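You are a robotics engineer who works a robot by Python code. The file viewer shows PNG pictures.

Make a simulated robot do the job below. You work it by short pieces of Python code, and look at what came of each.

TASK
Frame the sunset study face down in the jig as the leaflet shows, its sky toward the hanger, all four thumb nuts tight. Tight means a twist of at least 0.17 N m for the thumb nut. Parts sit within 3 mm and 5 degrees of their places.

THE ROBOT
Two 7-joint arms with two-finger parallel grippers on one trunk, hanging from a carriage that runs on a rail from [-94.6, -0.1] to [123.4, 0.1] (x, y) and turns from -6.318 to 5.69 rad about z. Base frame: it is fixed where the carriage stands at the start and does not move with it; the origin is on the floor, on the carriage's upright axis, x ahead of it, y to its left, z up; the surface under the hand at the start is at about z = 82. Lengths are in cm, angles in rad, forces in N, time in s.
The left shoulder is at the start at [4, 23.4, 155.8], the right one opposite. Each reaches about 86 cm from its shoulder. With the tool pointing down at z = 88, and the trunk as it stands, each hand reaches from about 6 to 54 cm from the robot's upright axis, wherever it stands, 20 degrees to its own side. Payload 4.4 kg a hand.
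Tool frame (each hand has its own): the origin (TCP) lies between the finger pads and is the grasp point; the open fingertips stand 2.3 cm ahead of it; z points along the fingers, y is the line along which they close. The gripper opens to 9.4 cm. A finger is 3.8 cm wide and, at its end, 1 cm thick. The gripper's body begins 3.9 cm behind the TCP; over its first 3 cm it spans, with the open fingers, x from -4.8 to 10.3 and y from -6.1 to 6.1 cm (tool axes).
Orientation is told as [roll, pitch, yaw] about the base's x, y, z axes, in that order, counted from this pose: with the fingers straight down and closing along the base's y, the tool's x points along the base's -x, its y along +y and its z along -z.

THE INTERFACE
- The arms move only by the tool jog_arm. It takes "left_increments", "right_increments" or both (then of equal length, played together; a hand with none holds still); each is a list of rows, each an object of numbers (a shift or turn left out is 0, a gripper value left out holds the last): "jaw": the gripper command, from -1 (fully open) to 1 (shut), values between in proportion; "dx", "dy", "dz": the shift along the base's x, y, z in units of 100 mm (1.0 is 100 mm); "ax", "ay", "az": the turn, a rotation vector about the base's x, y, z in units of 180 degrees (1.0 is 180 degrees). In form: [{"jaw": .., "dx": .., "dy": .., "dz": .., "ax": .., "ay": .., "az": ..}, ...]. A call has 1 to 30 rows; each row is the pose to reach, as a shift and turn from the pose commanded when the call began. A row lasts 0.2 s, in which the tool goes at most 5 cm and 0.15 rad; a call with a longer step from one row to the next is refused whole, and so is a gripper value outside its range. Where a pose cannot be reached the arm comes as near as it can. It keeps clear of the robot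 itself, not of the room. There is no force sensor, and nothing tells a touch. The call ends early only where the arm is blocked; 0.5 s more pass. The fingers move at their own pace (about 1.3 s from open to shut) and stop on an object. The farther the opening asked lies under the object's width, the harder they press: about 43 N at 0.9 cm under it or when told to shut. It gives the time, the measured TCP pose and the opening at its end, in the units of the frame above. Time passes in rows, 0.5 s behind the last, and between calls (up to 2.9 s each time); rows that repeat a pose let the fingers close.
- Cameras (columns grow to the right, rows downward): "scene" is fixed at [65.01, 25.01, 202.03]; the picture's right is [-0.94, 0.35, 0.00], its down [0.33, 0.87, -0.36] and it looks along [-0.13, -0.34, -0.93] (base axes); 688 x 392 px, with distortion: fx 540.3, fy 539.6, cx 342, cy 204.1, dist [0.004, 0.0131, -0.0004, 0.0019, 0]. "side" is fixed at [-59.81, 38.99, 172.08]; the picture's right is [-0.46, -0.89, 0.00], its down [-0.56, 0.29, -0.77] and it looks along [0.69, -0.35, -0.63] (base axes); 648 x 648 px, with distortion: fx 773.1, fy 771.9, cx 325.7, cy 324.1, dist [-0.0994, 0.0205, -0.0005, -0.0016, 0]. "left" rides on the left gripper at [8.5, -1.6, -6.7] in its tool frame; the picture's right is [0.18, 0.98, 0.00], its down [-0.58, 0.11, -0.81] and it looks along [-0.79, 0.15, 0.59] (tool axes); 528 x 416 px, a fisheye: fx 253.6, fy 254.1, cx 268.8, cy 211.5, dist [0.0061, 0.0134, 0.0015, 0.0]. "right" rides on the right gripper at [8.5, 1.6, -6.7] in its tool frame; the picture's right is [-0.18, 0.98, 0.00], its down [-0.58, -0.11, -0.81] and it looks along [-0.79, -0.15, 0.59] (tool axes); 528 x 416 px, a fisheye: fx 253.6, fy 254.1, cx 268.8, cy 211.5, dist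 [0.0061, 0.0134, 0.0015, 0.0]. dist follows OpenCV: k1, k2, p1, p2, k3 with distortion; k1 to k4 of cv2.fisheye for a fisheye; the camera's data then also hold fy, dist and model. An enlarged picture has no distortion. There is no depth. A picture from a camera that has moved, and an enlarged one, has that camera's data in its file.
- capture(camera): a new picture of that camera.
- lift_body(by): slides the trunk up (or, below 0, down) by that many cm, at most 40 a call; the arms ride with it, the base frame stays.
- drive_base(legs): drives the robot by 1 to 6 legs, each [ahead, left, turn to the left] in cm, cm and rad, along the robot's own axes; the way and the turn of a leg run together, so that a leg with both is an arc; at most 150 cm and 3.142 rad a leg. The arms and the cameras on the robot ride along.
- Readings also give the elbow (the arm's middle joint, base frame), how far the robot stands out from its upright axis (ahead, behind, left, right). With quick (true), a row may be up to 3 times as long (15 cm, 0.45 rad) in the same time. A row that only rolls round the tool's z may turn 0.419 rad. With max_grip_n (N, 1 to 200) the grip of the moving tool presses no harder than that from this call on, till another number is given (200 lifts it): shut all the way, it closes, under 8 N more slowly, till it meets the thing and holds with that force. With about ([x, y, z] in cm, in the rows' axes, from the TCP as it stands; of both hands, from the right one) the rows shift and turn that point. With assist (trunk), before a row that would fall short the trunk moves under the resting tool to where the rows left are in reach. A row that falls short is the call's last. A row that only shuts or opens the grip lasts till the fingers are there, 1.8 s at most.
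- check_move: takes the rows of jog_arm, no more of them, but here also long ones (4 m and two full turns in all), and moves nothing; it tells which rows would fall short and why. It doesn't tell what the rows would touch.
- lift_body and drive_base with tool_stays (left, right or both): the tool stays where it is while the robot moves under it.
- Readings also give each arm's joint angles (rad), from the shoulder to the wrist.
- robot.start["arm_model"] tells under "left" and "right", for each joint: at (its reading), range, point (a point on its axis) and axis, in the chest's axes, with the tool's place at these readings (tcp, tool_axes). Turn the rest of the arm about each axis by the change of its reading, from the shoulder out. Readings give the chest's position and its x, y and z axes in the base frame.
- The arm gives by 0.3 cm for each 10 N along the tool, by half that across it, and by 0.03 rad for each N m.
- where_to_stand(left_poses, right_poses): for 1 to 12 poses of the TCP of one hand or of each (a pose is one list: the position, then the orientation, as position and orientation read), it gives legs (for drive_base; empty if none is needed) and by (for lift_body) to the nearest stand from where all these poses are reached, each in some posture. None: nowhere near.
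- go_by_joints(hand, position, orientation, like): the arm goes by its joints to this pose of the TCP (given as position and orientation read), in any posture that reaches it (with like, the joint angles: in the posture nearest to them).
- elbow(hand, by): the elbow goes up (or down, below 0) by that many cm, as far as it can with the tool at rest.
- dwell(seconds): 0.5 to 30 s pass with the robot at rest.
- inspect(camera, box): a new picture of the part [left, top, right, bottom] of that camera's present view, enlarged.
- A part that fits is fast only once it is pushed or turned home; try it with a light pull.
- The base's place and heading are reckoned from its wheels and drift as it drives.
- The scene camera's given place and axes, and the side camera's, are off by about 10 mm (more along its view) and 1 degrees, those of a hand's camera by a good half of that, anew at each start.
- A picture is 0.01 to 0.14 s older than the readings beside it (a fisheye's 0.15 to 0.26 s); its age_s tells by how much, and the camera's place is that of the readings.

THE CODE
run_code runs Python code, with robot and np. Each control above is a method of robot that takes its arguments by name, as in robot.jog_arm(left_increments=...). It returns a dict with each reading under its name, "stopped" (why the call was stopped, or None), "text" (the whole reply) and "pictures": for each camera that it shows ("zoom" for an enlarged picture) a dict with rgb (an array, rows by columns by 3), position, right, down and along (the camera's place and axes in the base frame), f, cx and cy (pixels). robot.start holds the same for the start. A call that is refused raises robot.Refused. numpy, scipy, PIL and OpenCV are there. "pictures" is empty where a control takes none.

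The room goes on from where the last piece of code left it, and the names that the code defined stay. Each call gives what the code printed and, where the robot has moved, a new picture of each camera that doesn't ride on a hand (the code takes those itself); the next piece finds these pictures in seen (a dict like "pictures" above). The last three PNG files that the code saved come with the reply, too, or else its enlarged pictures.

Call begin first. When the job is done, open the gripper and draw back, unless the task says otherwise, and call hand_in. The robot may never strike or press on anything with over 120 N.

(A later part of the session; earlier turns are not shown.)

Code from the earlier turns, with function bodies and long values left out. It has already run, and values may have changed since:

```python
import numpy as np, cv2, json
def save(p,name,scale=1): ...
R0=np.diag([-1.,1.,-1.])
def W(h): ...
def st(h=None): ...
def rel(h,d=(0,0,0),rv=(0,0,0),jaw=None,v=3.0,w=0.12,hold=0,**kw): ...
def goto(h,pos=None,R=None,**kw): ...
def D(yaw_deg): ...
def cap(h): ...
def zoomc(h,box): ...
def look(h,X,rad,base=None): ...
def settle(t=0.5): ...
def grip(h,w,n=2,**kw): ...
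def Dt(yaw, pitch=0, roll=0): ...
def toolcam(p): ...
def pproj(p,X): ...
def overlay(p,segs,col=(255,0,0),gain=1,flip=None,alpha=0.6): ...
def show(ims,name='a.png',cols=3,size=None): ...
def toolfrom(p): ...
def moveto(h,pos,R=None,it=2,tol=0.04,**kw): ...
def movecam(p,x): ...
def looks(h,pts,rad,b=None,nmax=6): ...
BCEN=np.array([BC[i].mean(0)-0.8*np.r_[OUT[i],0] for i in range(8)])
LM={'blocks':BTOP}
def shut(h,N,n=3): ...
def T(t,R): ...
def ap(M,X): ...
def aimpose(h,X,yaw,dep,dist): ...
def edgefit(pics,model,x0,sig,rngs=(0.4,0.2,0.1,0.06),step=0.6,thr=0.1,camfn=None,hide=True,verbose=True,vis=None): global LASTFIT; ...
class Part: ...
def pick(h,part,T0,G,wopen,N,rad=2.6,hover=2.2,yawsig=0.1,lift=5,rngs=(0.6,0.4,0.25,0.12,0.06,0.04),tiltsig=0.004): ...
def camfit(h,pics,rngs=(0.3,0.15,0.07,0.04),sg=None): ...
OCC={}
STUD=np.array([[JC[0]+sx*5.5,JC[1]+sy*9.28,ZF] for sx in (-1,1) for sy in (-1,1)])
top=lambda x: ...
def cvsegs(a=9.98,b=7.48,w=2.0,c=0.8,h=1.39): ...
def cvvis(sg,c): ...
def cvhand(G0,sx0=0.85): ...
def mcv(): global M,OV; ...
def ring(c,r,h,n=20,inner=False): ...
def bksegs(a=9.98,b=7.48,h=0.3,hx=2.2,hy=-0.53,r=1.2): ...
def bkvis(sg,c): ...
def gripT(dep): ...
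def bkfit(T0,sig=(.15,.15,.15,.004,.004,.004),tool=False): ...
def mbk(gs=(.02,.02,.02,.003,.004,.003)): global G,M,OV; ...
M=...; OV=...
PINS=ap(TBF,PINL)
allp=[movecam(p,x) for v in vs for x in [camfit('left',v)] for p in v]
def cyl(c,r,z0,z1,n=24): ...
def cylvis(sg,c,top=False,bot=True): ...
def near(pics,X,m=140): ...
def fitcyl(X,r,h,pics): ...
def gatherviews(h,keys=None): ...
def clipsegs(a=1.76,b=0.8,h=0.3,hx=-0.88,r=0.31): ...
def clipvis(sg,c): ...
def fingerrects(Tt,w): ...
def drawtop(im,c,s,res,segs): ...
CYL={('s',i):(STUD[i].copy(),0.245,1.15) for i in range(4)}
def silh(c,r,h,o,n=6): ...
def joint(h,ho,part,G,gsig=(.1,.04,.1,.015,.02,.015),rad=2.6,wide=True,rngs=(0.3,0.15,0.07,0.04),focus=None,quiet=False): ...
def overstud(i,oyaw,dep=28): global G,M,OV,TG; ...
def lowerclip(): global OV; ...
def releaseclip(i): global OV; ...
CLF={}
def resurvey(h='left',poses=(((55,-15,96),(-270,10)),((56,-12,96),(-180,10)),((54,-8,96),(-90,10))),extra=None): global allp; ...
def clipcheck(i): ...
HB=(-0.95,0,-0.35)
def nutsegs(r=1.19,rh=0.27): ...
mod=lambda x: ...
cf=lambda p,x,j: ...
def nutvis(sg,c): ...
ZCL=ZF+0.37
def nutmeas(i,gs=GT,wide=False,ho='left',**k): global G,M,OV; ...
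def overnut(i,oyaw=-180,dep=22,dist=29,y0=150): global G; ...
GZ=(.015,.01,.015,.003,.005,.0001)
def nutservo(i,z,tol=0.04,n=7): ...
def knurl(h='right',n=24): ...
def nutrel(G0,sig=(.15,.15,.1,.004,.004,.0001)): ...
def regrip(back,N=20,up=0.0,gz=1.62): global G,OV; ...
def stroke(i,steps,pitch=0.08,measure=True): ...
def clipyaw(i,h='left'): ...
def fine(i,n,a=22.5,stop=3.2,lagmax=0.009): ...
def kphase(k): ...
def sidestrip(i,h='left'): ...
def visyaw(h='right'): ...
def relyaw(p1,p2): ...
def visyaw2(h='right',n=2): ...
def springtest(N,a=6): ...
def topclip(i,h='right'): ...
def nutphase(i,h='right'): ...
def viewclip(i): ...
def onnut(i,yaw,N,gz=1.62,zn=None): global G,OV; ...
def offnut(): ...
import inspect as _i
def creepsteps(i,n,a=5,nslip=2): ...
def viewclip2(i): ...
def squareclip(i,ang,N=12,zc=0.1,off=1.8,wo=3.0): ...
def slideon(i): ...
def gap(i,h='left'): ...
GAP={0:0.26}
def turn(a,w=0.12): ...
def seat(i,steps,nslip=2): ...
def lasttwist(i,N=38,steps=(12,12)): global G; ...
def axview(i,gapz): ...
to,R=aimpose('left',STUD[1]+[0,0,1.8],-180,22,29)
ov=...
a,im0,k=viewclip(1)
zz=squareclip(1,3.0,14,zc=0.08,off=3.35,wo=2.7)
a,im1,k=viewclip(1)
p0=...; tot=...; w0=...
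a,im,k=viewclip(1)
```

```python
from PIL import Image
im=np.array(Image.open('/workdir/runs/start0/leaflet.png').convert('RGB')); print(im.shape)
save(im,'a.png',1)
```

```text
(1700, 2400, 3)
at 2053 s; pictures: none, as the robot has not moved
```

View /workdir/runs/start0/leaflet.png

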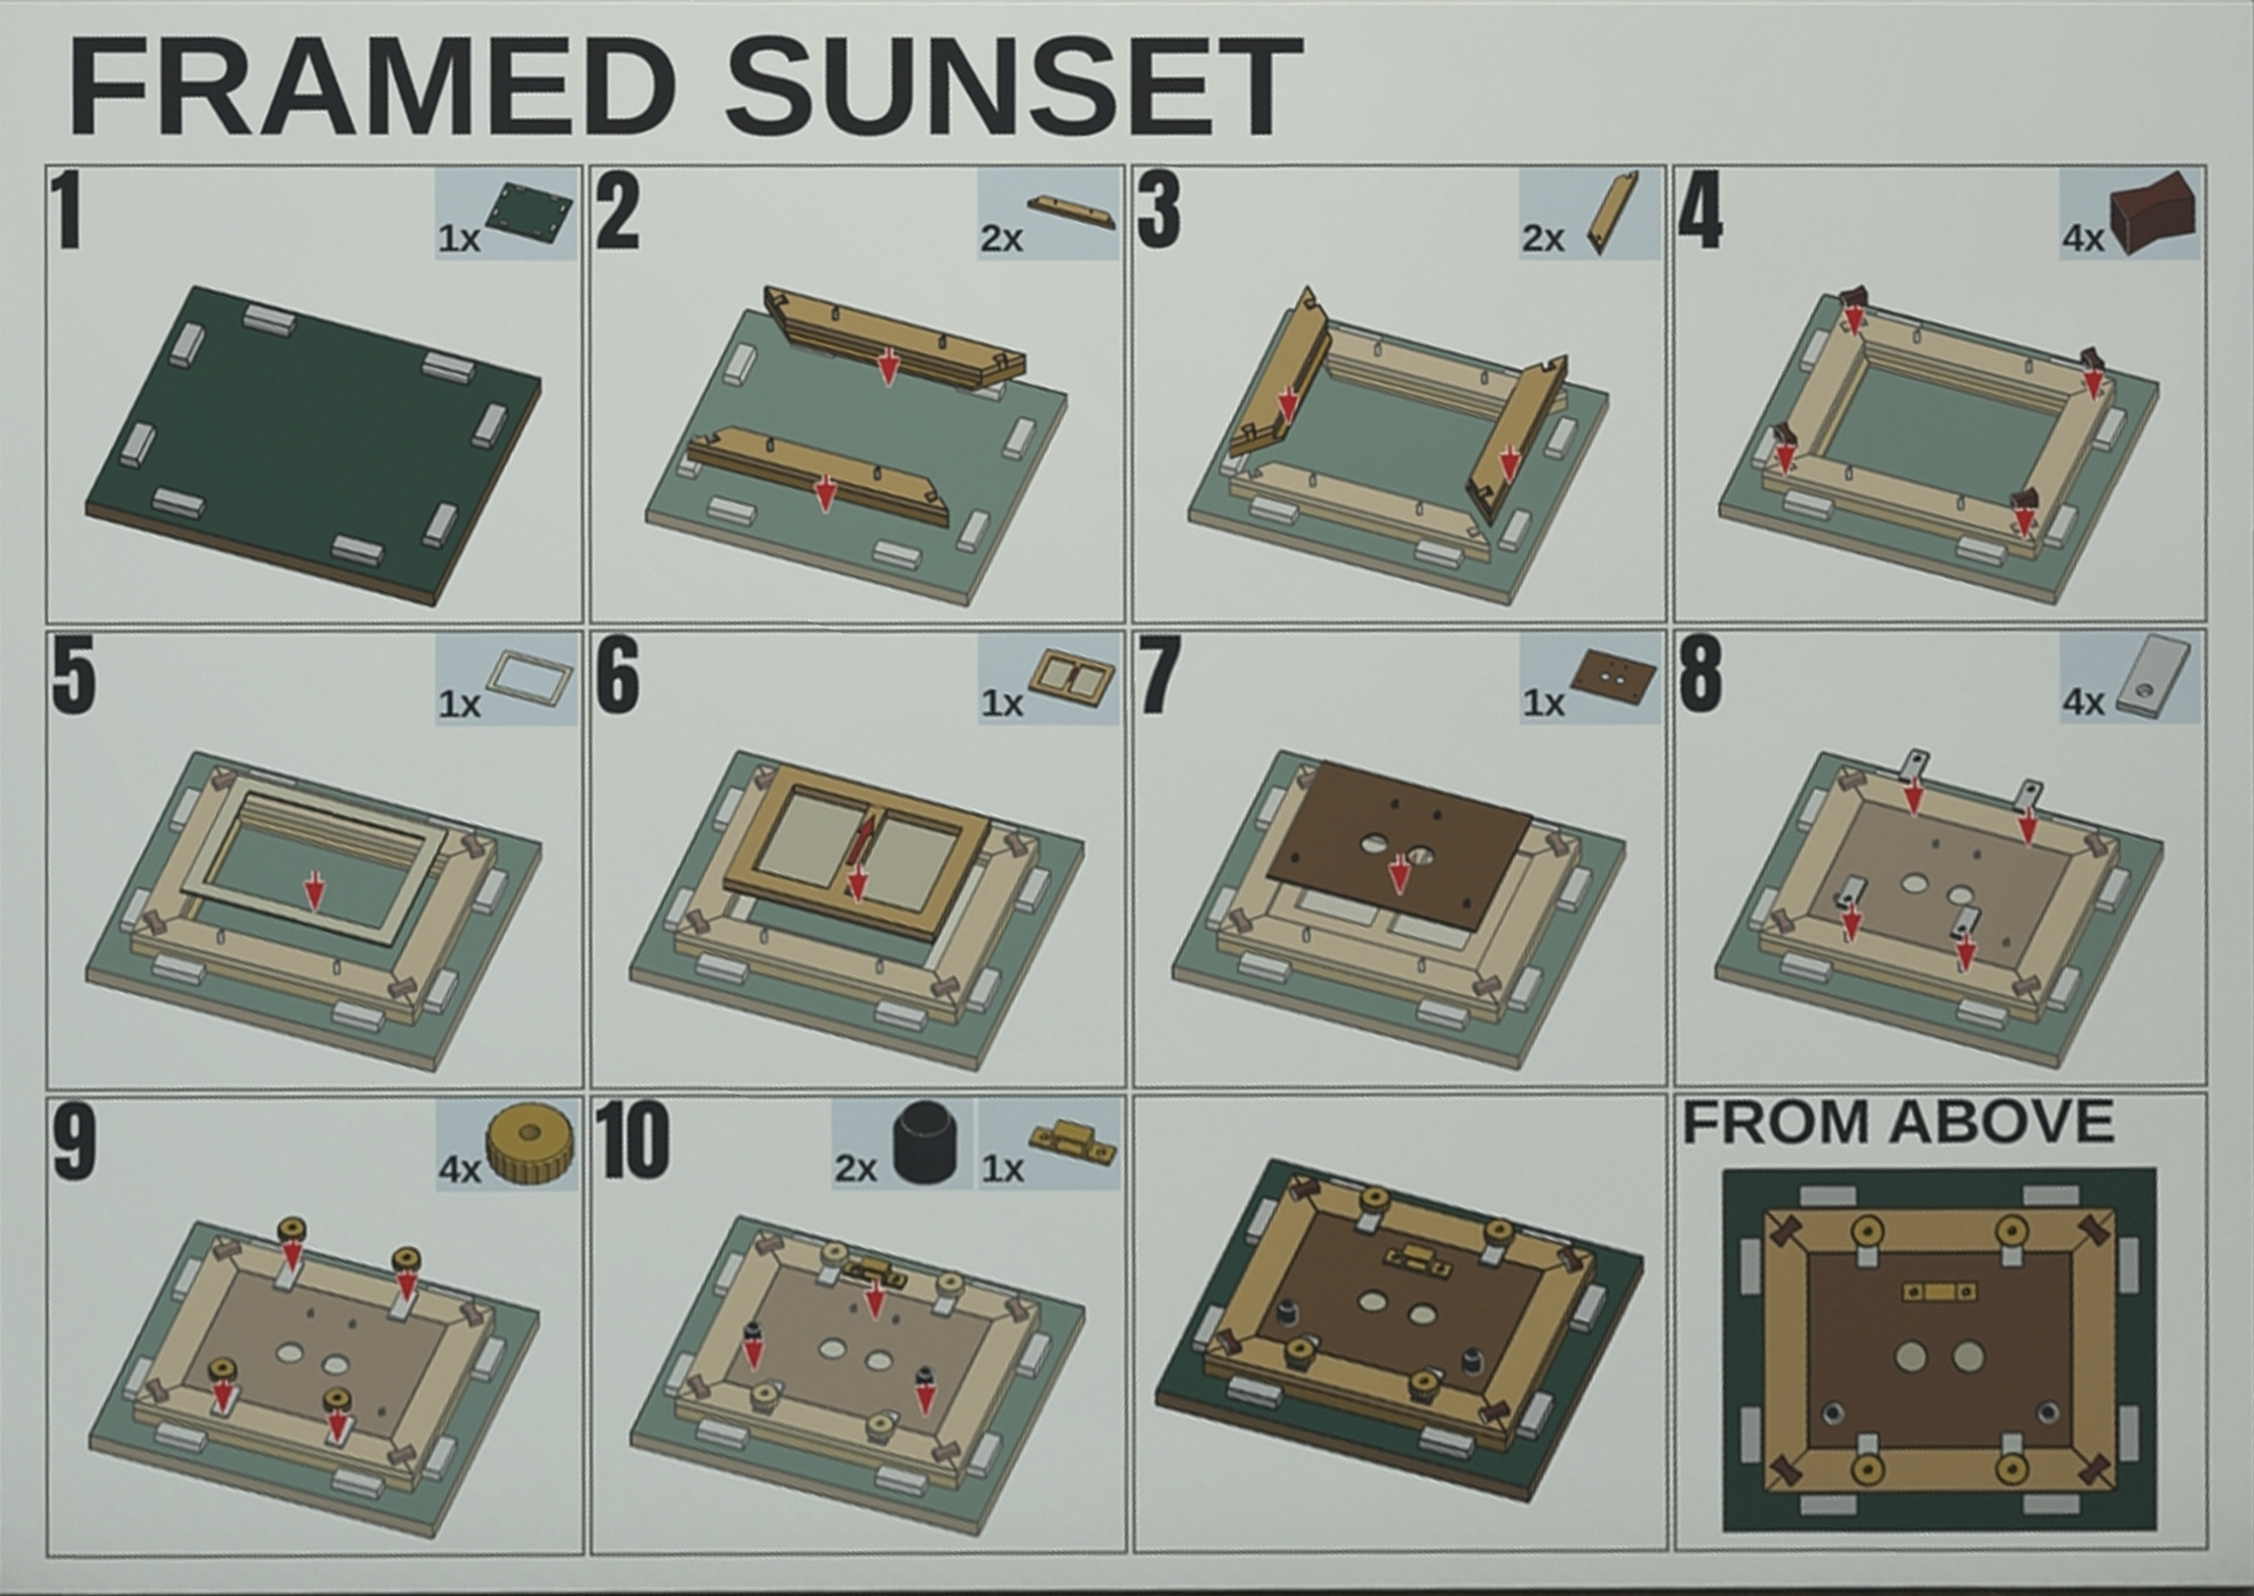

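```python
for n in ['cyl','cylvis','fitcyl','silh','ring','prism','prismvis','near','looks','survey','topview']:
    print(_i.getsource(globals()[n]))
print(PINS,CYL)
goto('right',(36,-12,95),D(0)); goto('right',(30,-14.5,91),D(0)); settle()
B1=np.array([34.59,-14.55,83.0]); zb=[look('right',B1,1.8)]
goto('right',(34.6,-10,91),D(-90)); settle(); zb.append(look('right',B1,1.8))
goto('right',(28,-14.5,90),Dt(0,-20)); settle(); zb.append(look('right',B1,1.8))
goto('right',(24,-10,96),D(-90))
resurvey(extra=np.r_[PINS[:,:3]+[0,0,0.3],STUD+[0,0,0.5]])
show([z['rgb'] for z in zb],size=400)
```

```text
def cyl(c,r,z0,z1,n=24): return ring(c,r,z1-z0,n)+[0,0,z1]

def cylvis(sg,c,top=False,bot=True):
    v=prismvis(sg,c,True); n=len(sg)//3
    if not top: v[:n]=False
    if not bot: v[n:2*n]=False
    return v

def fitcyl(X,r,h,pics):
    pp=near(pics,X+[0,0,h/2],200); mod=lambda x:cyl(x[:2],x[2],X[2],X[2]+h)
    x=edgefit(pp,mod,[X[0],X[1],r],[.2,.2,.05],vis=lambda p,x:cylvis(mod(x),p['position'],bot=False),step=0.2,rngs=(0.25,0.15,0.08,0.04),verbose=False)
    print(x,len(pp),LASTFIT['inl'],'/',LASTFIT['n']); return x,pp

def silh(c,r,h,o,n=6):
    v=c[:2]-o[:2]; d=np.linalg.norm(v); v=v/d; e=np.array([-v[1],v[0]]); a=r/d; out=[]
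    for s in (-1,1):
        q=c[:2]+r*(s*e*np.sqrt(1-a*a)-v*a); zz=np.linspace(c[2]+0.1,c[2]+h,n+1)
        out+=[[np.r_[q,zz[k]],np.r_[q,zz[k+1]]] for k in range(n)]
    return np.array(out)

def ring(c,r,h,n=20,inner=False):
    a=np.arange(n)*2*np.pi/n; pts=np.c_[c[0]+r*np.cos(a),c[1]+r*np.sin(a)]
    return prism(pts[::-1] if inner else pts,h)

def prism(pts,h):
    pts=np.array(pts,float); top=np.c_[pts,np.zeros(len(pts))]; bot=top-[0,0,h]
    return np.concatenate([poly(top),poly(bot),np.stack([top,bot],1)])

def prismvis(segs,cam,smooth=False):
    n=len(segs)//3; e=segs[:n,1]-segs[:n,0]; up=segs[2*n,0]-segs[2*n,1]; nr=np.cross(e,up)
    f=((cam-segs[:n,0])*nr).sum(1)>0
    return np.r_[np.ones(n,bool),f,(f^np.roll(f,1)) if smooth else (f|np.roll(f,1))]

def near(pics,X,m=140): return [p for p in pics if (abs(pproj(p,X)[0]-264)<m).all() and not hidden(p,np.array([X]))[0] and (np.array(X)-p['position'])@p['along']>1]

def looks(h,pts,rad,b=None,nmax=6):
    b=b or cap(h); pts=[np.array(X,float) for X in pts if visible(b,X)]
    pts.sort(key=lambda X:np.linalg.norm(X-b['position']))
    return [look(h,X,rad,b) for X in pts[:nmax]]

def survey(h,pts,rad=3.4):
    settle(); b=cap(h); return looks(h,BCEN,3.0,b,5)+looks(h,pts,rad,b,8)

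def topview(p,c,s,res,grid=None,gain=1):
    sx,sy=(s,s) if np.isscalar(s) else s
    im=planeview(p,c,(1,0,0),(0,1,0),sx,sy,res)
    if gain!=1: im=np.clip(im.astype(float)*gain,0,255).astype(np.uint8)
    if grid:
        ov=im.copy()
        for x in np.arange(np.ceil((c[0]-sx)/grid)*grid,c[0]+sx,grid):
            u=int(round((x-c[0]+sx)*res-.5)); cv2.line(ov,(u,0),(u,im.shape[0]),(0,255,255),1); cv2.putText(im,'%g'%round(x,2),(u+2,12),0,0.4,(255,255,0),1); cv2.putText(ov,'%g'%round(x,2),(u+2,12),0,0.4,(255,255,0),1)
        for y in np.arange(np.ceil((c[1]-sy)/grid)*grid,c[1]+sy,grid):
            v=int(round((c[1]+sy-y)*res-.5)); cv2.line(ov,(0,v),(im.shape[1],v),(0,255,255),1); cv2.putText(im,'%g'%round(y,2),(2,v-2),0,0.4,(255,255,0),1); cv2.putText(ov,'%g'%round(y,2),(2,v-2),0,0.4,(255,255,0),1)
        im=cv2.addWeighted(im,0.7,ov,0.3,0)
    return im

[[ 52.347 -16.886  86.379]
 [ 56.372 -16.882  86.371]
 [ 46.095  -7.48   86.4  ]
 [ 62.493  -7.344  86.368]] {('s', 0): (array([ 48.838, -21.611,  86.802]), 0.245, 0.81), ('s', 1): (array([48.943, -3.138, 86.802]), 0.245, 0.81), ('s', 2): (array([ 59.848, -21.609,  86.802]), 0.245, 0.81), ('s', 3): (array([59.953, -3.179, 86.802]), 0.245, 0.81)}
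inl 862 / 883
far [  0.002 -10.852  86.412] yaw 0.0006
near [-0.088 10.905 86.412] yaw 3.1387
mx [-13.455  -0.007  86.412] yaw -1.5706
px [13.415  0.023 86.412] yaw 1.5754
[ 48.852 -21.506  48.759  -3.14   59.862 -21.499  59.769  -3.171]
at 2079 s; pictures: scene, side, a.png
```

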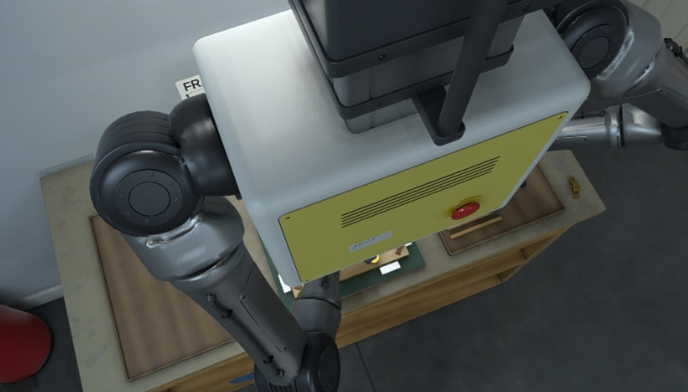

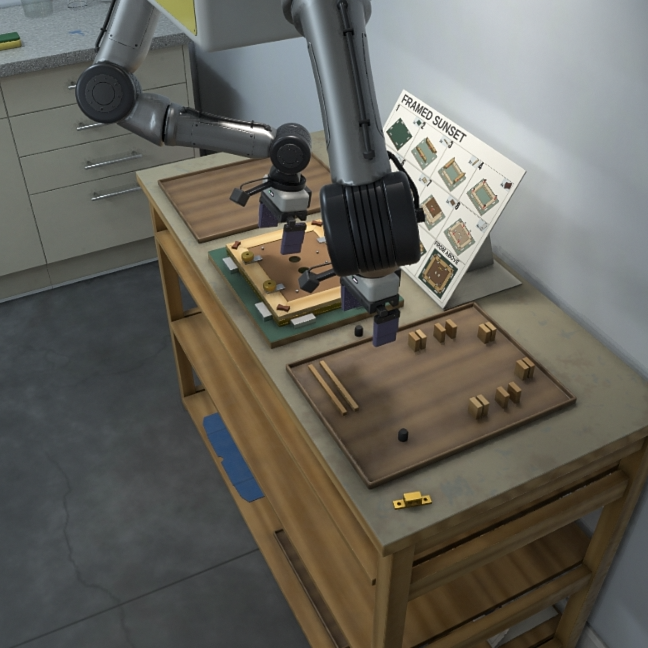

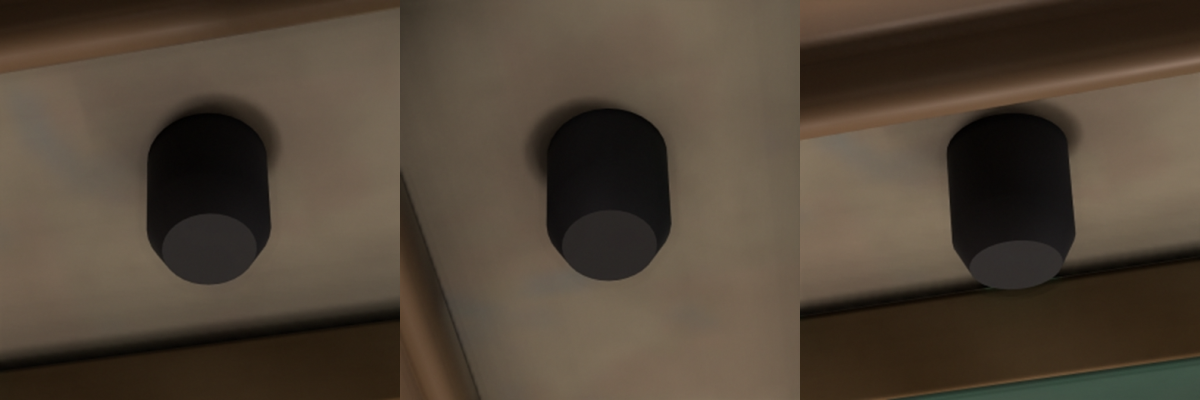

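```python
def bsegs(R,rt,H,hc,n=32):
    return np.concatenate([cyl((0,0),R,-H,-hc,n),ring((0,0),rt,0.1,16)[:16]])
def bvis(sg,c):
    n=32; return np.r_[cylvis(sg[:3*n],c),np.ones(16,bool)]
mod=lambda x:bsegs(x[3],x[4],x[5],x[6])+[x[0],x[1],x[2]+x[5]]
x=edgefit(zb,mod,[34.59,-14.55,82.1,0.7,0.5,1.6,0.35],[.3,.3,.05,.1,.1,.2,.02],vis=lambda p,x:bvis(mod(x),p['position']),step=0.25,thr=0.05,rngs=(0.35,0.2,0.1,0.05))
XB=x
ovs=[overlay(p,mod(x)[bvis(mod(x),p['position'])],col=(0,255,0),gain=1.6) for p in zb]
def pinfit(k,pics):
    X=PINS[k]; pp=near(pics,X+[0,0,0.3],200)
    def mod(x): return np.concatenate([cyl(x[:2],x[3],x[2],x[2]+0.45,24)])
    x=edgefit(pp,mod,[X[0],X[1],86.38,0.245],[.2,.2,.03,.01],vis=lambda p,x:cylvis(mod(x),p['position']),step=0.15,thr=0.06,rngs=(0.25,0.15,0.08,0.04),verbose=False)
    print(k,x,len(pp),LASTFIT['inl'],'/',LASTFIT['n'],LASTFIT['sd'])
    o=[]
    for p in pp:
        im=overlay(p,mod(x)[cylvis(mod(x),p['position'])],col=(0,255,0),gain=1.3); u,v=pproj(p,np.r_[x[:2],86.65])[0].astype(int)
        o.append(np.pad(im,((70,70),(70,70),(0,0)))[v:v+140,u:u+140])
    return x,o
oo=[]
for k in range(4):
    x,o=pinfit(k,allp); oo.append(np.hstack((o+[np.zeros((140,140,3),np.uint8)]*5)[:5])); PINS[k,:2]=x[:2]
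show(ovs,size=350); save(np.vstack(oo),'b.png',1.5)
```

```text
fit n 123 inl 98 med 0.009 x [ 34.647 -14.464  82.103   0.79    0.608   1.706   0.35 ] sd [0.004 0.005 0.01  0.005 0.005 0.012 0.02 ]
0 [ 52.241 -16.844  86.377   0.251] 3 51 / 53 [0.005 0.006 0.014 0.005]
1 [ 56.256 -16.844  86.384   0.247] 3 51 / 53 [0.005 0.006 0.014 0.005]
2 [46.    -7.543 86.384  0.255] 3 37 / 44 [0.01  0.007 0.012 0.006]
3 [62.48  -7.389 86.4    0.226] 2 21 / 29 [0.011 0.009 0.022 0.006]
at 2079 s; pictures: a.png, b.png
```

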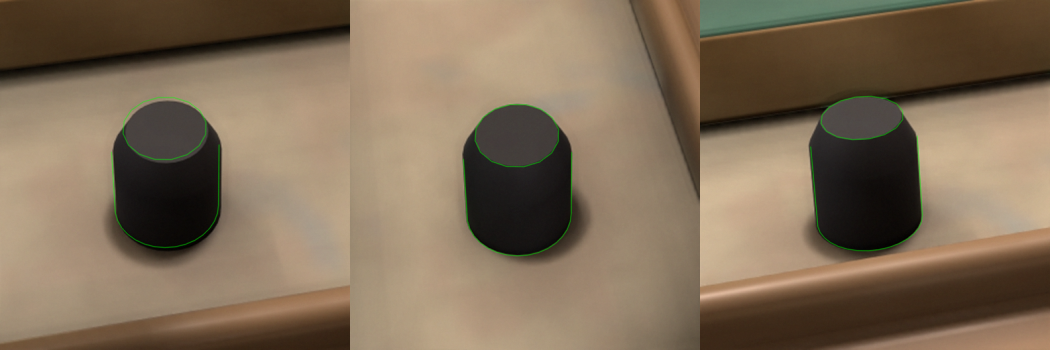

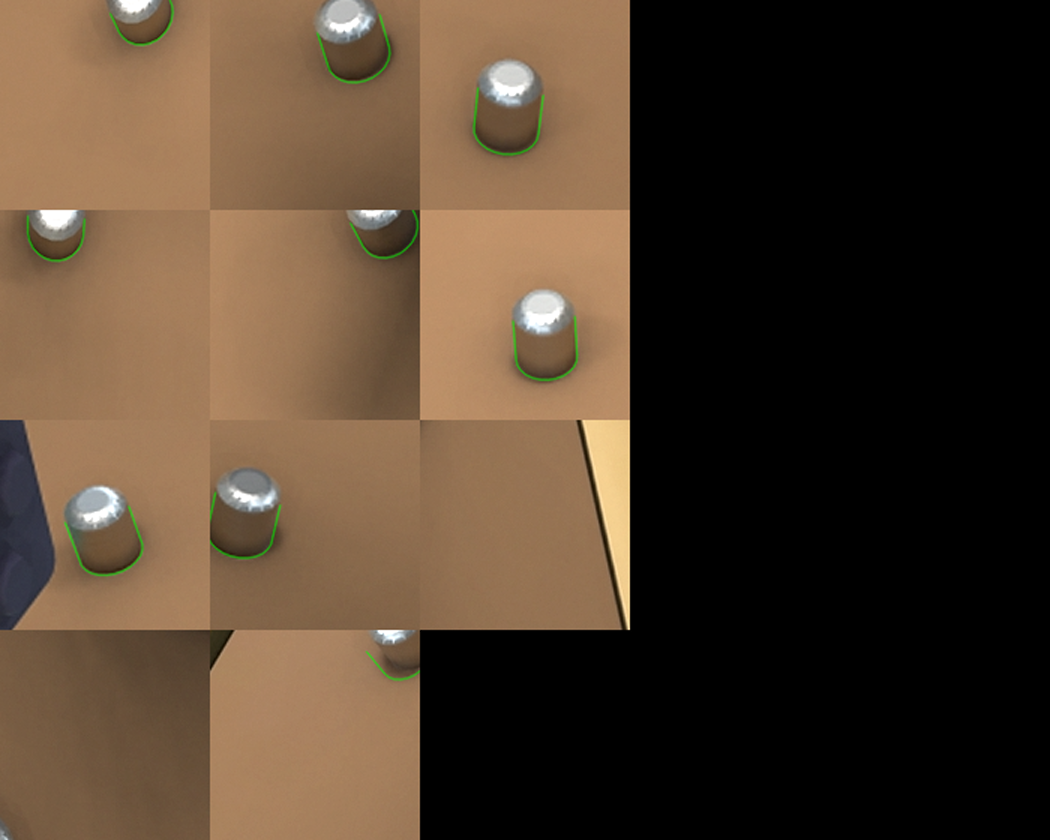

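```python
for i in range(4):
    clipM=CLF[i]
LM.pop('bkholes',None)
for k in ['clip0','clip1','clip2','clip3']: LM.pop(k,None)
for i in range(4):
    CYL.pop(('s',i),None)
    OCC['n%d'%i]=(T(np.r_[STUD[i][:2],ZCL],np.eye(3)),(-1.25,-1.25,0),(1.25,1.25,1.45))
pv=[]
for pos,o in (((61.5,-8.5,93),(-90,5)),((62,-8.5,93),(-180,5)),((62,-7,93),(-270,5))):
    goto('left',pos,Dt(*o)); settle(); b=cap('left')
    v=[look('left',PINS[3]+[0,0,0.3],2.5,b),zoomc('left',[50,10,280,240]),zoomc('left',[260,10,490,240])]+looks('left',BCEN,3.0,b,4)
    x=camfit('left',v); pv.append(movecam(v[0],x))
x,o=pinfit(3,pv); PINS[3,:2]=x[:2]
print(PINS, OCC.keys())
show([overlay(p,cyl(x[:2],0.25,86.38,86.83,24),col=(0,255,0),gain=1.2) for p in pv],size=350)
```

```text
3 [62.439 -7.519 86.384  0.242] 3 51 / 52 [0.006 0.005 0.015 0.005]
[[ 52.241 -16.844  86.379]
 [ 56.256 -16.844  86.371]
 [ 46.     -7.543  86.4  ]
 [ 62.439  -7.519  86.368]] dict_keys(['far', 'near', 'mx', 'px', 'k0', 'k2', 'k3', 'k4', 'c0', 'c2', 'c1', 'c3', 'n0', 'n1', 'n2', 'n3'])
at 2088 s; pictures: scene, side, a.png
```

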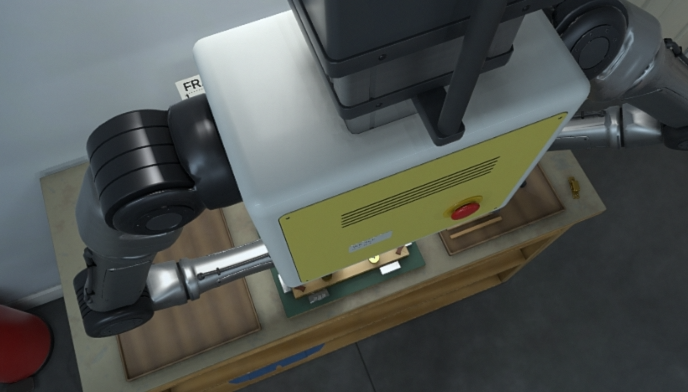

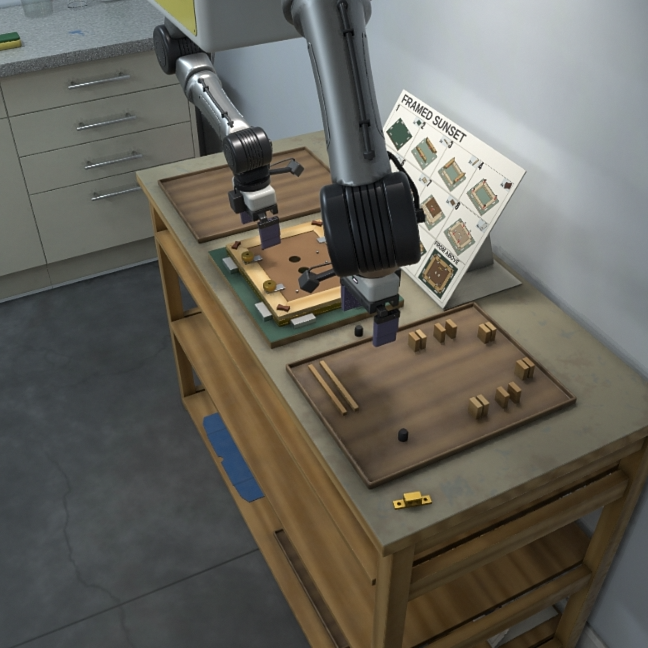

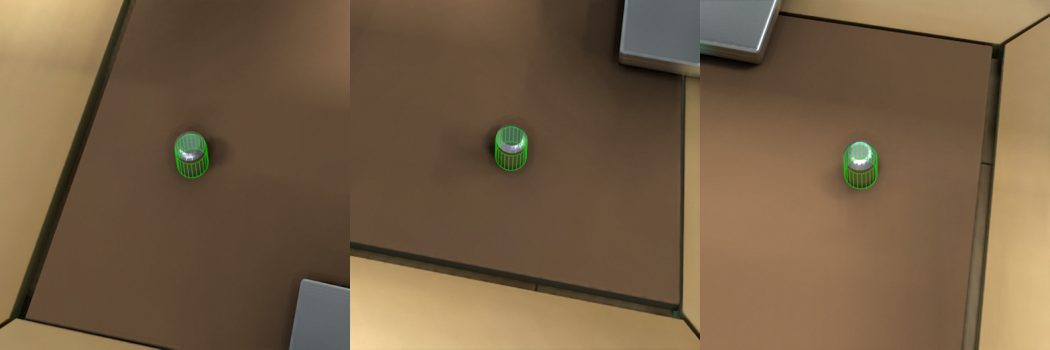

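```python
for k in range(4): CYL[('p',k)]=(np.r_[PINS[k,:2],86.38],0.248,0.45)
goto('left',(68,-8,98),D(-180))
BR,BH=0.795,1.70
PB=Part(bsegs(BR,0.605,BH,0.35),vis=bvis,step=0.3,thr=0.05); PB.focus=(0,0,-1.3)
goto('right',(33,-14,93),D(0))
G,ov=pick('right',PB,T((34.65,-14.46,83.8),np.eye(3)),T((0.2,0,1.4),R0),3.0,25,yawsig=0.001,lift=8,rad=2.2)
show(ov,size=350); st()
```

```text
pre [ 34.546 -14.418  83.828] [0.001 0.    0.   ] 40 / 41
 d [-0.111 -0.031 -0.675] [ 0.003 -0.001  0.004] 37 / 37
 d [ 0.068  0.024 -0.066] [-0.004  0.001 -0.004] 36 / 38
 w 1.45
 w 1.45
 in hand [0.1   0.019 1.418] [ 0.001 -0.004 -0.   ] 20 / 20
left [67.88 -7.98 98.08] [ 0.002 -0.002 -3.141] w 9.37 elb [95.75, 6.59, 122.43] q [-0.393, 0.634, -0.962, 2.138, -0.003, -1.407, -0.478]
right [ 34.65 -14.58  93.35] [0.005 0.002 0.003] w 1.45 elb [5.9, -7.02, 122.97] q [0.073, 0.74, -1.353, 1.946, 0.236, -1.239, -0.246]
 base [52.33, 0.01, -1.572] out [27.1, 13.6, 51.5, 53.7] chest [52.28, 0.06, 152.6] t 2105.7
at 2106 s; pictures: scene, side, a.png
```

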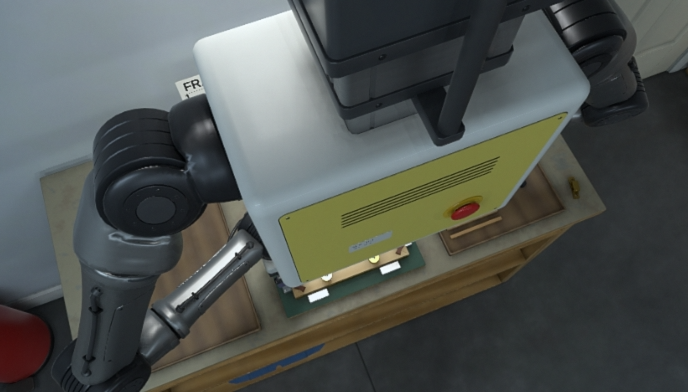

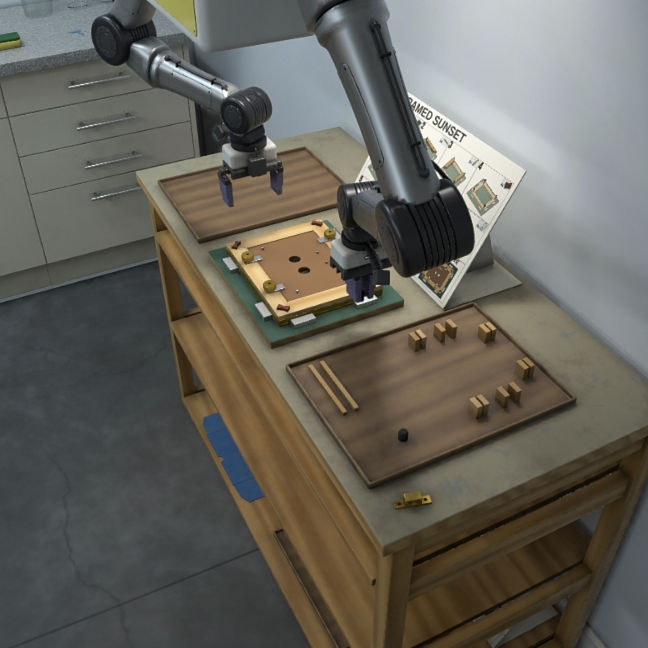

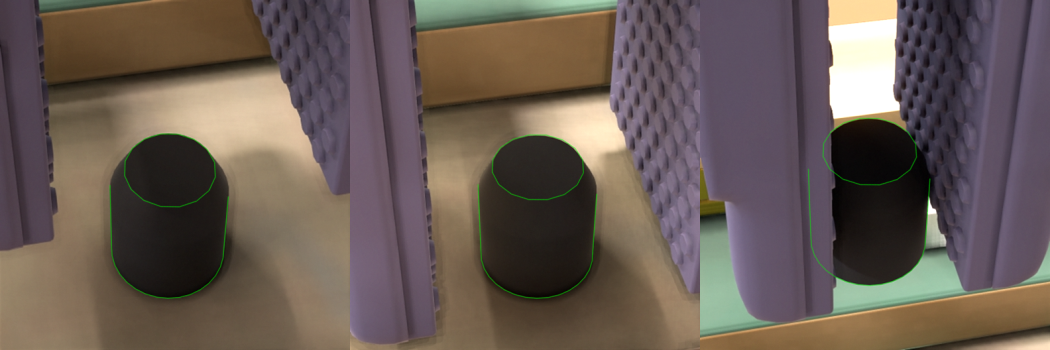

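```python
BB=np.array([0,0,-BH])
def bmeas(k,gs=GZ,wide=False):
    global M,G,OV
    M,G,OV=joint('right','left',PB,G,gs,wide=wide,rad=2.4,quiet=True,focus=np.r_[PINS[k,:2],87.3]); e=ap(M,BB)-np.r_[PINS[k,:2],86.38]; tilt=np.cross([0,0,1],M[:3,2])
    print('  e',e,'tilt',tilt[:2],'G',G[:3,3],'w %.2f'%W('right'),LASTFIT['inl'],'/',LASTFIT['n']); return e
def overpin(k,y1=-90):
    global G
    G=T(G[:3,3],R0); c=np.r_[PINS[k,:2],86.38+BH+1.1]
    t=c-D(0)@G[:3,3]
    goto('right',t+[0,0,3],D(0)); moveto('right',t,D(0),it=1,v=1)
    to,R=aimpose('left',np.r_[PINS[k,:2],87.3],-180,20,29); print('obs',to); goto('left',to,R); settle()
    bmeas(k,(.08,.03,.08,.008,.015,.0001),True); o=OV
    t=c-D(y1)@G[:3,3]; goto('right',t+[0,0,0.2],D(y1),hold=2)
    bmeas(k,(.01,.01,.01,.003,.003,.0001),True); return o
goto('right',(40,-10,95),D(0))
o=overpin(2)
show(o+OV,size=330); st()
```

```text
obs [62.55  -5.128 95.482]
  e [0.163 0.095 0.945] tilt [-0.001  0.004] G [0.044 0.011 1.489] w 1.43 358 / 403
  e [-0.187 -0.169  1.161] tilt [-0.001 -0.001] G [0.041 0.013 1.497] w 1.43 340 / 388
left [62.59 -5.17 95.44] [ 0.004 -0.483 -3.141] w 9.37 elb [97.22, 6.78, 123.84] q [-0.41, 0.677, -1.007, 2.002, 0.232, -0.796, -0.562]
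right [46.03 -7.66 90.77] [ 0.001 -0.002 -1.58 ] w 1.43 elb [20.5, 9.17, 118.58] q [-0.421, 0.298, -0.904, 1.787, -0.164, -1.3, 0.983]
 base [52.33, 0.01, -1.572] out [27.1, 17.0, 52.8, 39.5] chest [52.28, 0.06, 152.67] t 2114.3
at 2114 s; pictures: scene, side, a.png
```

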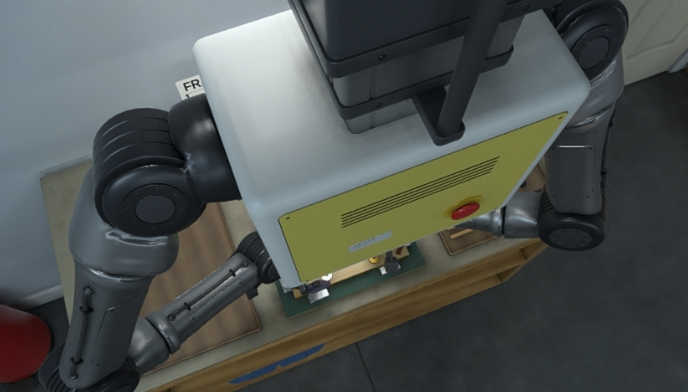

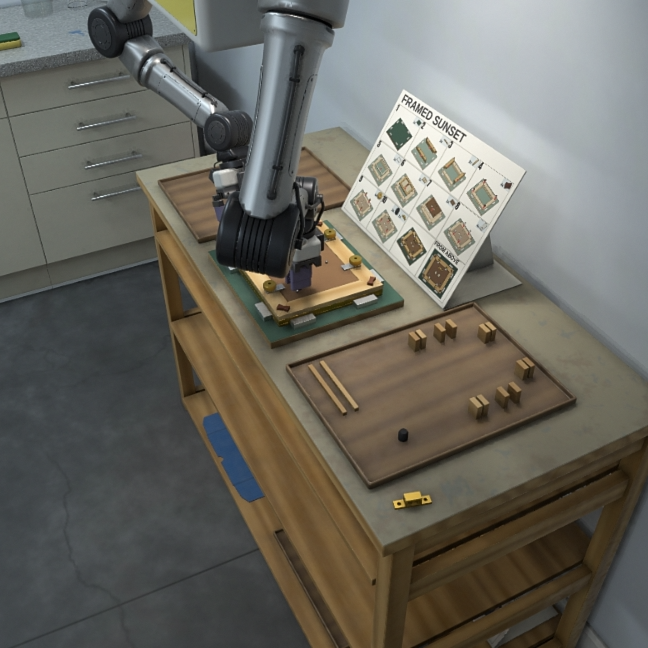

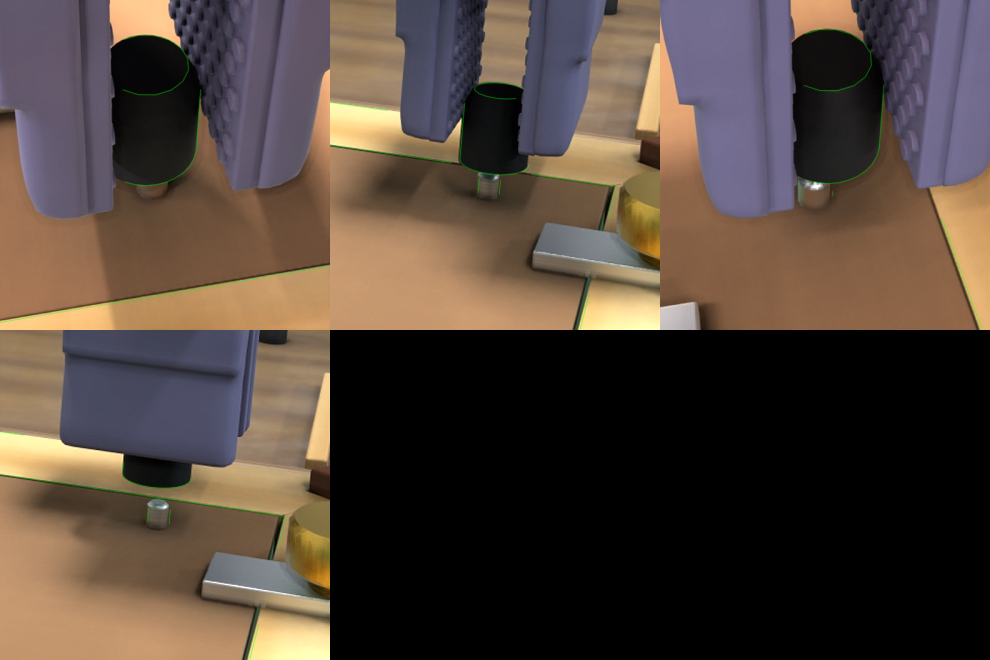

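```python
def bservo(k,z,tol=0.04,n=7):
    for j in range(n):
        e=bmeas(k)
        if np.abs(e[:2]).max()<tol and e[2]<z+0.13: break
        d=np.array([0,0,z])-e
        if np.linalg.norm(d[:2])<0.2: d[:2]*=0.75
        if abs(d[2])<0.08: d[2]=0
        if j<n-1: rel('right',d,v=0.4,hold=2)
    return e
def baxview(gapz):
    b=cap('right'); tc,Rc=toolfrom(b); z=toolcam(look('right',ap(T(tc,Rc)@G,(0,0,-1.9)),1.5,b))
    segs=np.concatenate([ring((0,0),0.25,0,16)[:16]*[1,1,0]+[0,0,-BH-gapz],ring((0,0),BR,0,24)[:24]*[1,1,0]+[0,0,-BH]])
    return overlay(z,ap(G,segs),col=(0,255,0),gain=1.4)
e=bservo(2,1.05); a1=baxview(e[2])
show([a1]+OV,size=400)
```

```text
e [-0.072 -0.109  1.187] tilt [-0.002 -0.002] G [0.035 0.012 1.495] w 1.43 54 / 54
  e [-0.163 -0.032  1.013] tilt [-0.001 -0.002] G [0.034 0.011 1.495] w 1.43 54 / 54
  e [-0.     0.04   1.025] tilt [ 0.    -0.001] G [0.034 0.01  1.498] w 1.43 50 / 51
  e [-0.034 -0.046  1.026] tilt [ 0. -0.] G [0.034 0.01  1.499] w 1.43 51 / 52
  e [-0.042 -0.047  1.024] tilt [0. 0.] G [0.033 0.009 1.499] w 1.43 51 / 51
  e [0.088 0.066 1.056] tilt [-0.    -0.002] G [0.032 0.01  1.497] w 1.43 50 / 52
  e [ 0.095 -0.017  1.066] tilt [ 0.002 -0.002] G [0.032 0.01  1.498] w 1.43 49 / 52
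at 2119 s; pictures: scene, side, a.png
```

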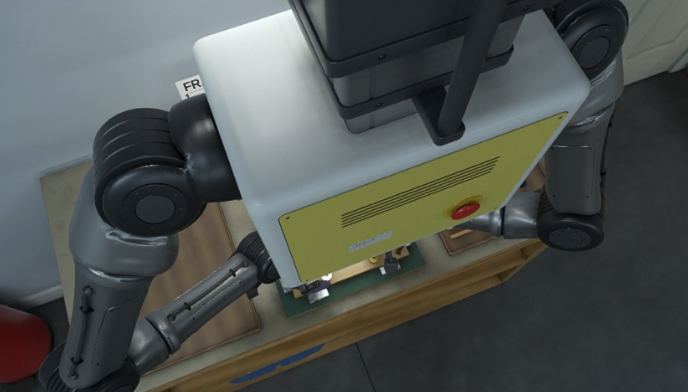

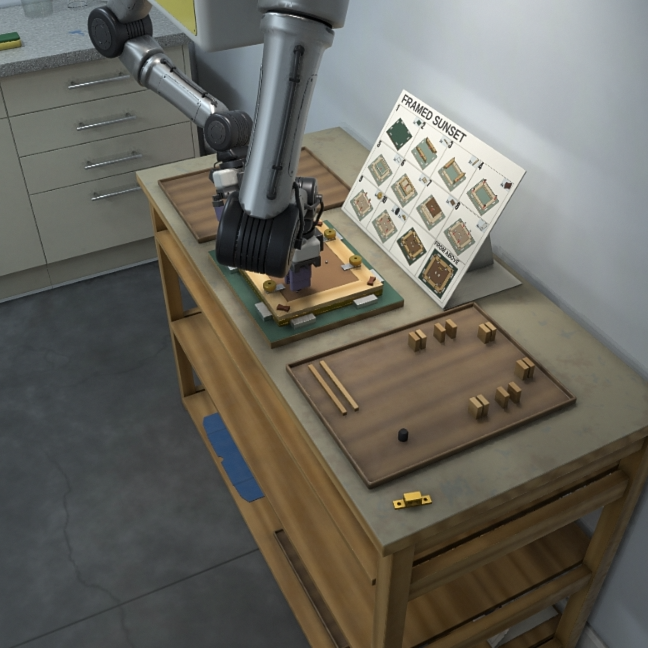

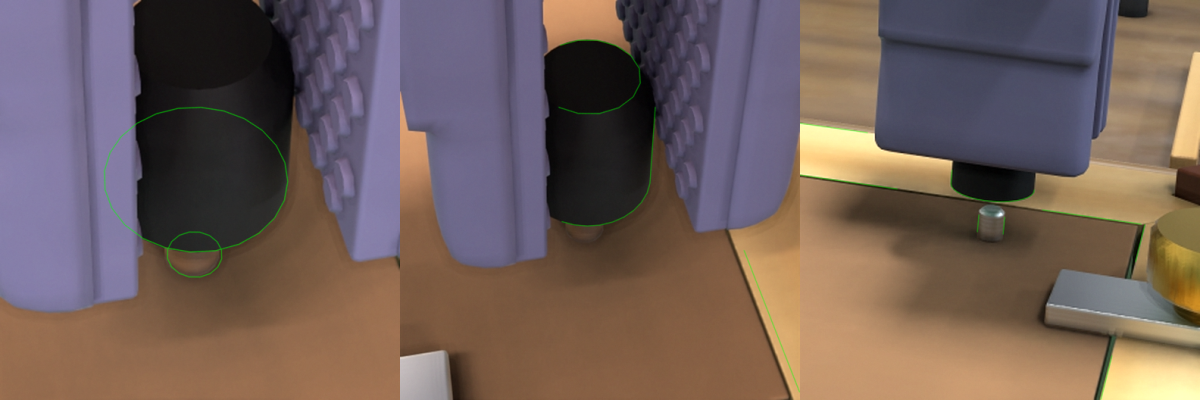

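```python
e0=bmeas(2,GZ,True)
rel('right',(0,0,-0.35),v=0.2,hold=2); e=bmeas(2,GZ,True); ims=[OV[1]]
if np.abs(e[:2]-e0[:2]).max()<0.08:
    rel('right',(0,0,-0.4),v=0.2,hold=2); e=bmeas(2,(.02,.02,.08,.01,.01,.0001),True); ims+=OV
show(ims,size=400)
```

```text
e [ 0.006 -0.054  1.033] tilt [0.002 0.   ] G [0.035 0.011 1.497] w 1.43 337 / 380
  e [ 0.051 -0.079  0.736] tilt [0.002 0.001] G [0.035 0.009 1.496] w 1.43 337 / 371
  e [ 0.022 -0.056  0.336] tilt [ 0.004 -0.001] G [0.039 0.008 1.495] w 1.43 327 / 356
at 2120 s; pictures: scene, side, a.png
```

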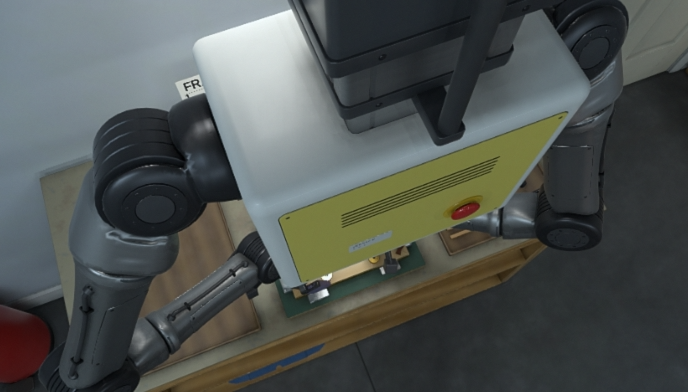

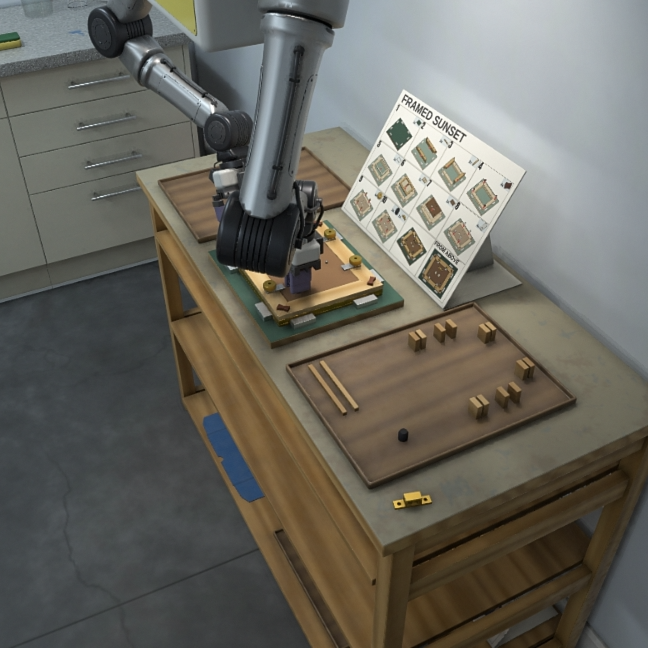

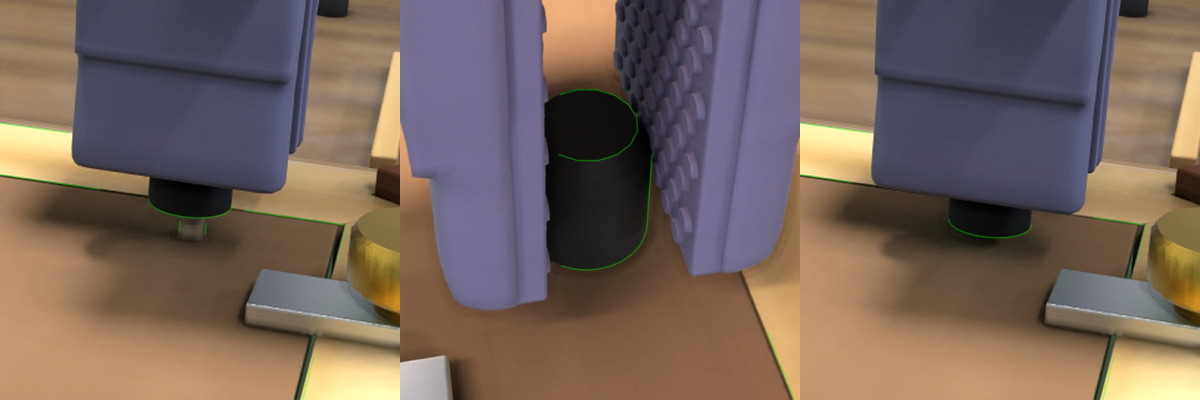

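```python
GB=(.02,.02,.12,.01,.01,.0001)
rel('right',(0,0.03,-0.34),v=0.15,hold=2); e=bmeas(2,GB,True); ims=[OV[1]]
rel('right',(0,0,-0.25),v=0.15,hold=2); e=bmeas(2,GB,True); ims+=OV
show(ims,size=400); st()
```

```text
e [ 0.027 -0.03   0.026] tilt [ 0.005 -0.001] G [0.03  0.006 1.5  ] w 1.43 326 / 356
  e [ 0.026 -0.033  0.004] tilt [ 0.003 -0.002] G [0.029 0.002 1.505] w 1.43 325 / 356
left [62.56 -5.16 95.42] [ 0.004 -0.485 -3.14 ] w 9.37 elb [97.22, 6.78, 123.84] q [-0.408, 0.677, -1.007, 2.0, 0.232, -0.796, -0.562]
right [46.   -7.65 89.47] [ 0.004 -0.004 -1.577] w 1.43 elb [20.64, 9.06, 118.44] q [-0.414, 0.286, -0.906, 1.742, -0.166, -1.269, 0.983]
 base [52.33, 0.01, -1.572] out [27.1, 16.8, 52.7, 39.1] chest [52.29, 0.08, 152.71] t 2122.3
at 2122 s; pictures: scene, side, a.png
```

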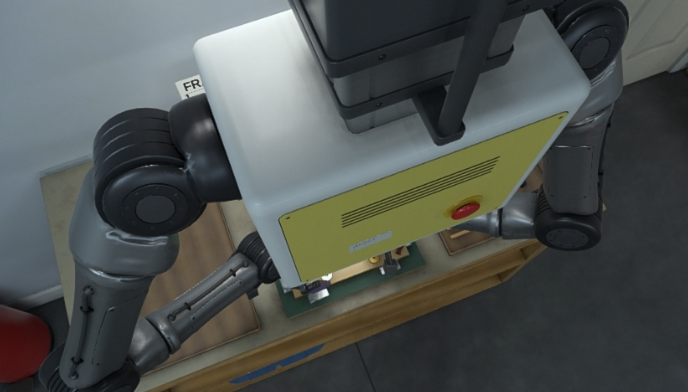

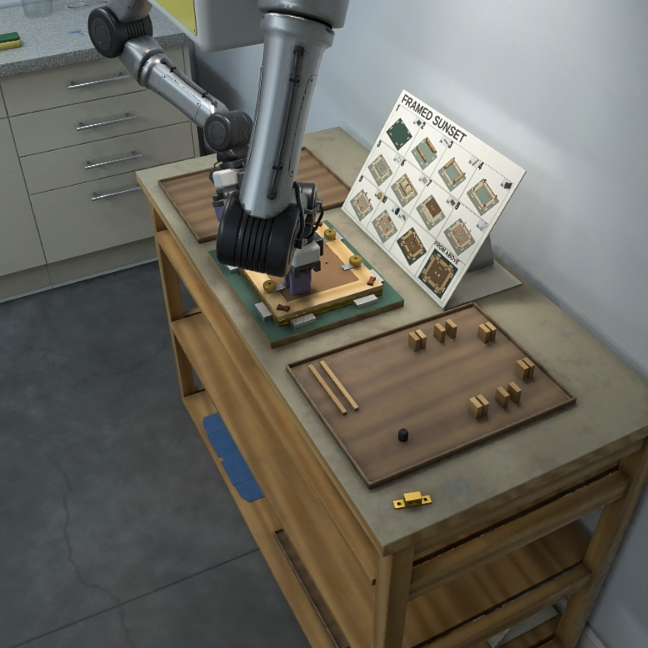

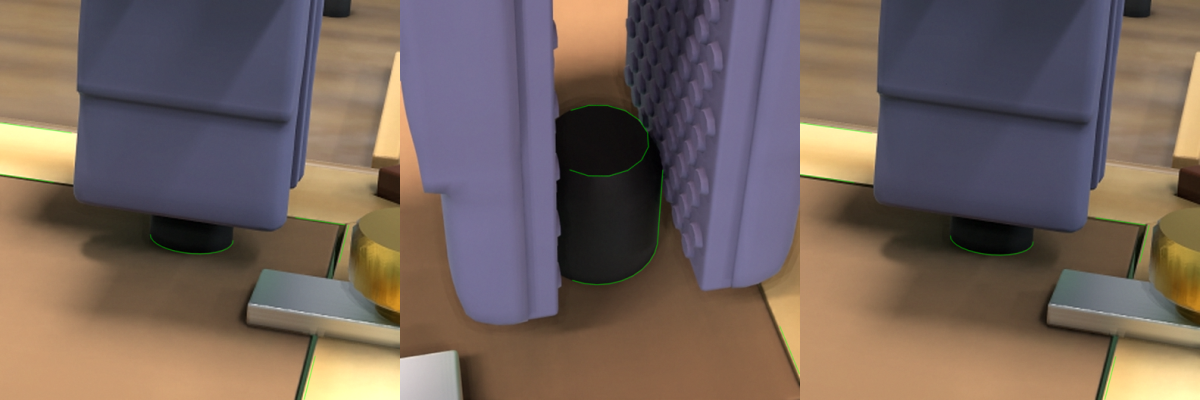

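```python
rel('right',(0,0,-0.35),v=0.15,hold=3); e=bmeas(2,GB,True)
rel('right',(0,0,0.5),v=0.25,hold=2); e=bmeas(2,GB,True)
grip('right',2.4,n=3); settle(); print(shut('right',3))
e=bmeas(2,GB,True)
rel('right',(0,0,0.3),v=0.1,hold=2); e=bmeas(2,(.02,.02,.25,.01,.01,.0001),True)
show(OV,size=400); st()
```

```text
e [ 0.024 -0.039 -0.022] tilt [ 0.006 -0.006] G [ 0.031 -0.006  1.362] w 1.43 322 / 351
  e [ 0.013 -0.03   0.02 ] tilt [ 0.007 -0.006] G [ 0.03  -0.004  1.35 ] w 1.43 313 / 351
1.52
  e [ 0.017 -0.026  0.022] tilt [ 0.008 -0.007] G [ 0.029 -0.004  1.355] w 1.52 325 / 362
  e [ 0.035 -0.022  0.162] tilt [ 0.011 -0.007] G [ 0.024 -0.006  1.366] w 1.52 315 / 357
left [62.59 -5.16 95.46] [ 0.003 -0.483 -3.141] w 9.37 elb [97.22, 6.78, 123.84] q [-0.41, 0.677, -1.007, 2.002, 0.232, -0.798, -0.562]
right [46.09 -7.57 89.54] [ 0.    -0.002 -1.575] w 1.52 elb [20.67, 8.86, 118.6] q [-0.415, 0.286, -0.902, 1.744, -0.168, -1.271, 0.981]
 base [52.33, 0.01, -1.572] out [27.1, 16.9, 52.8, 39.1] chest [52.31, 0.07, 152.7] t 2130.5
at 2131 s; pictures: scene, side, a.png
```

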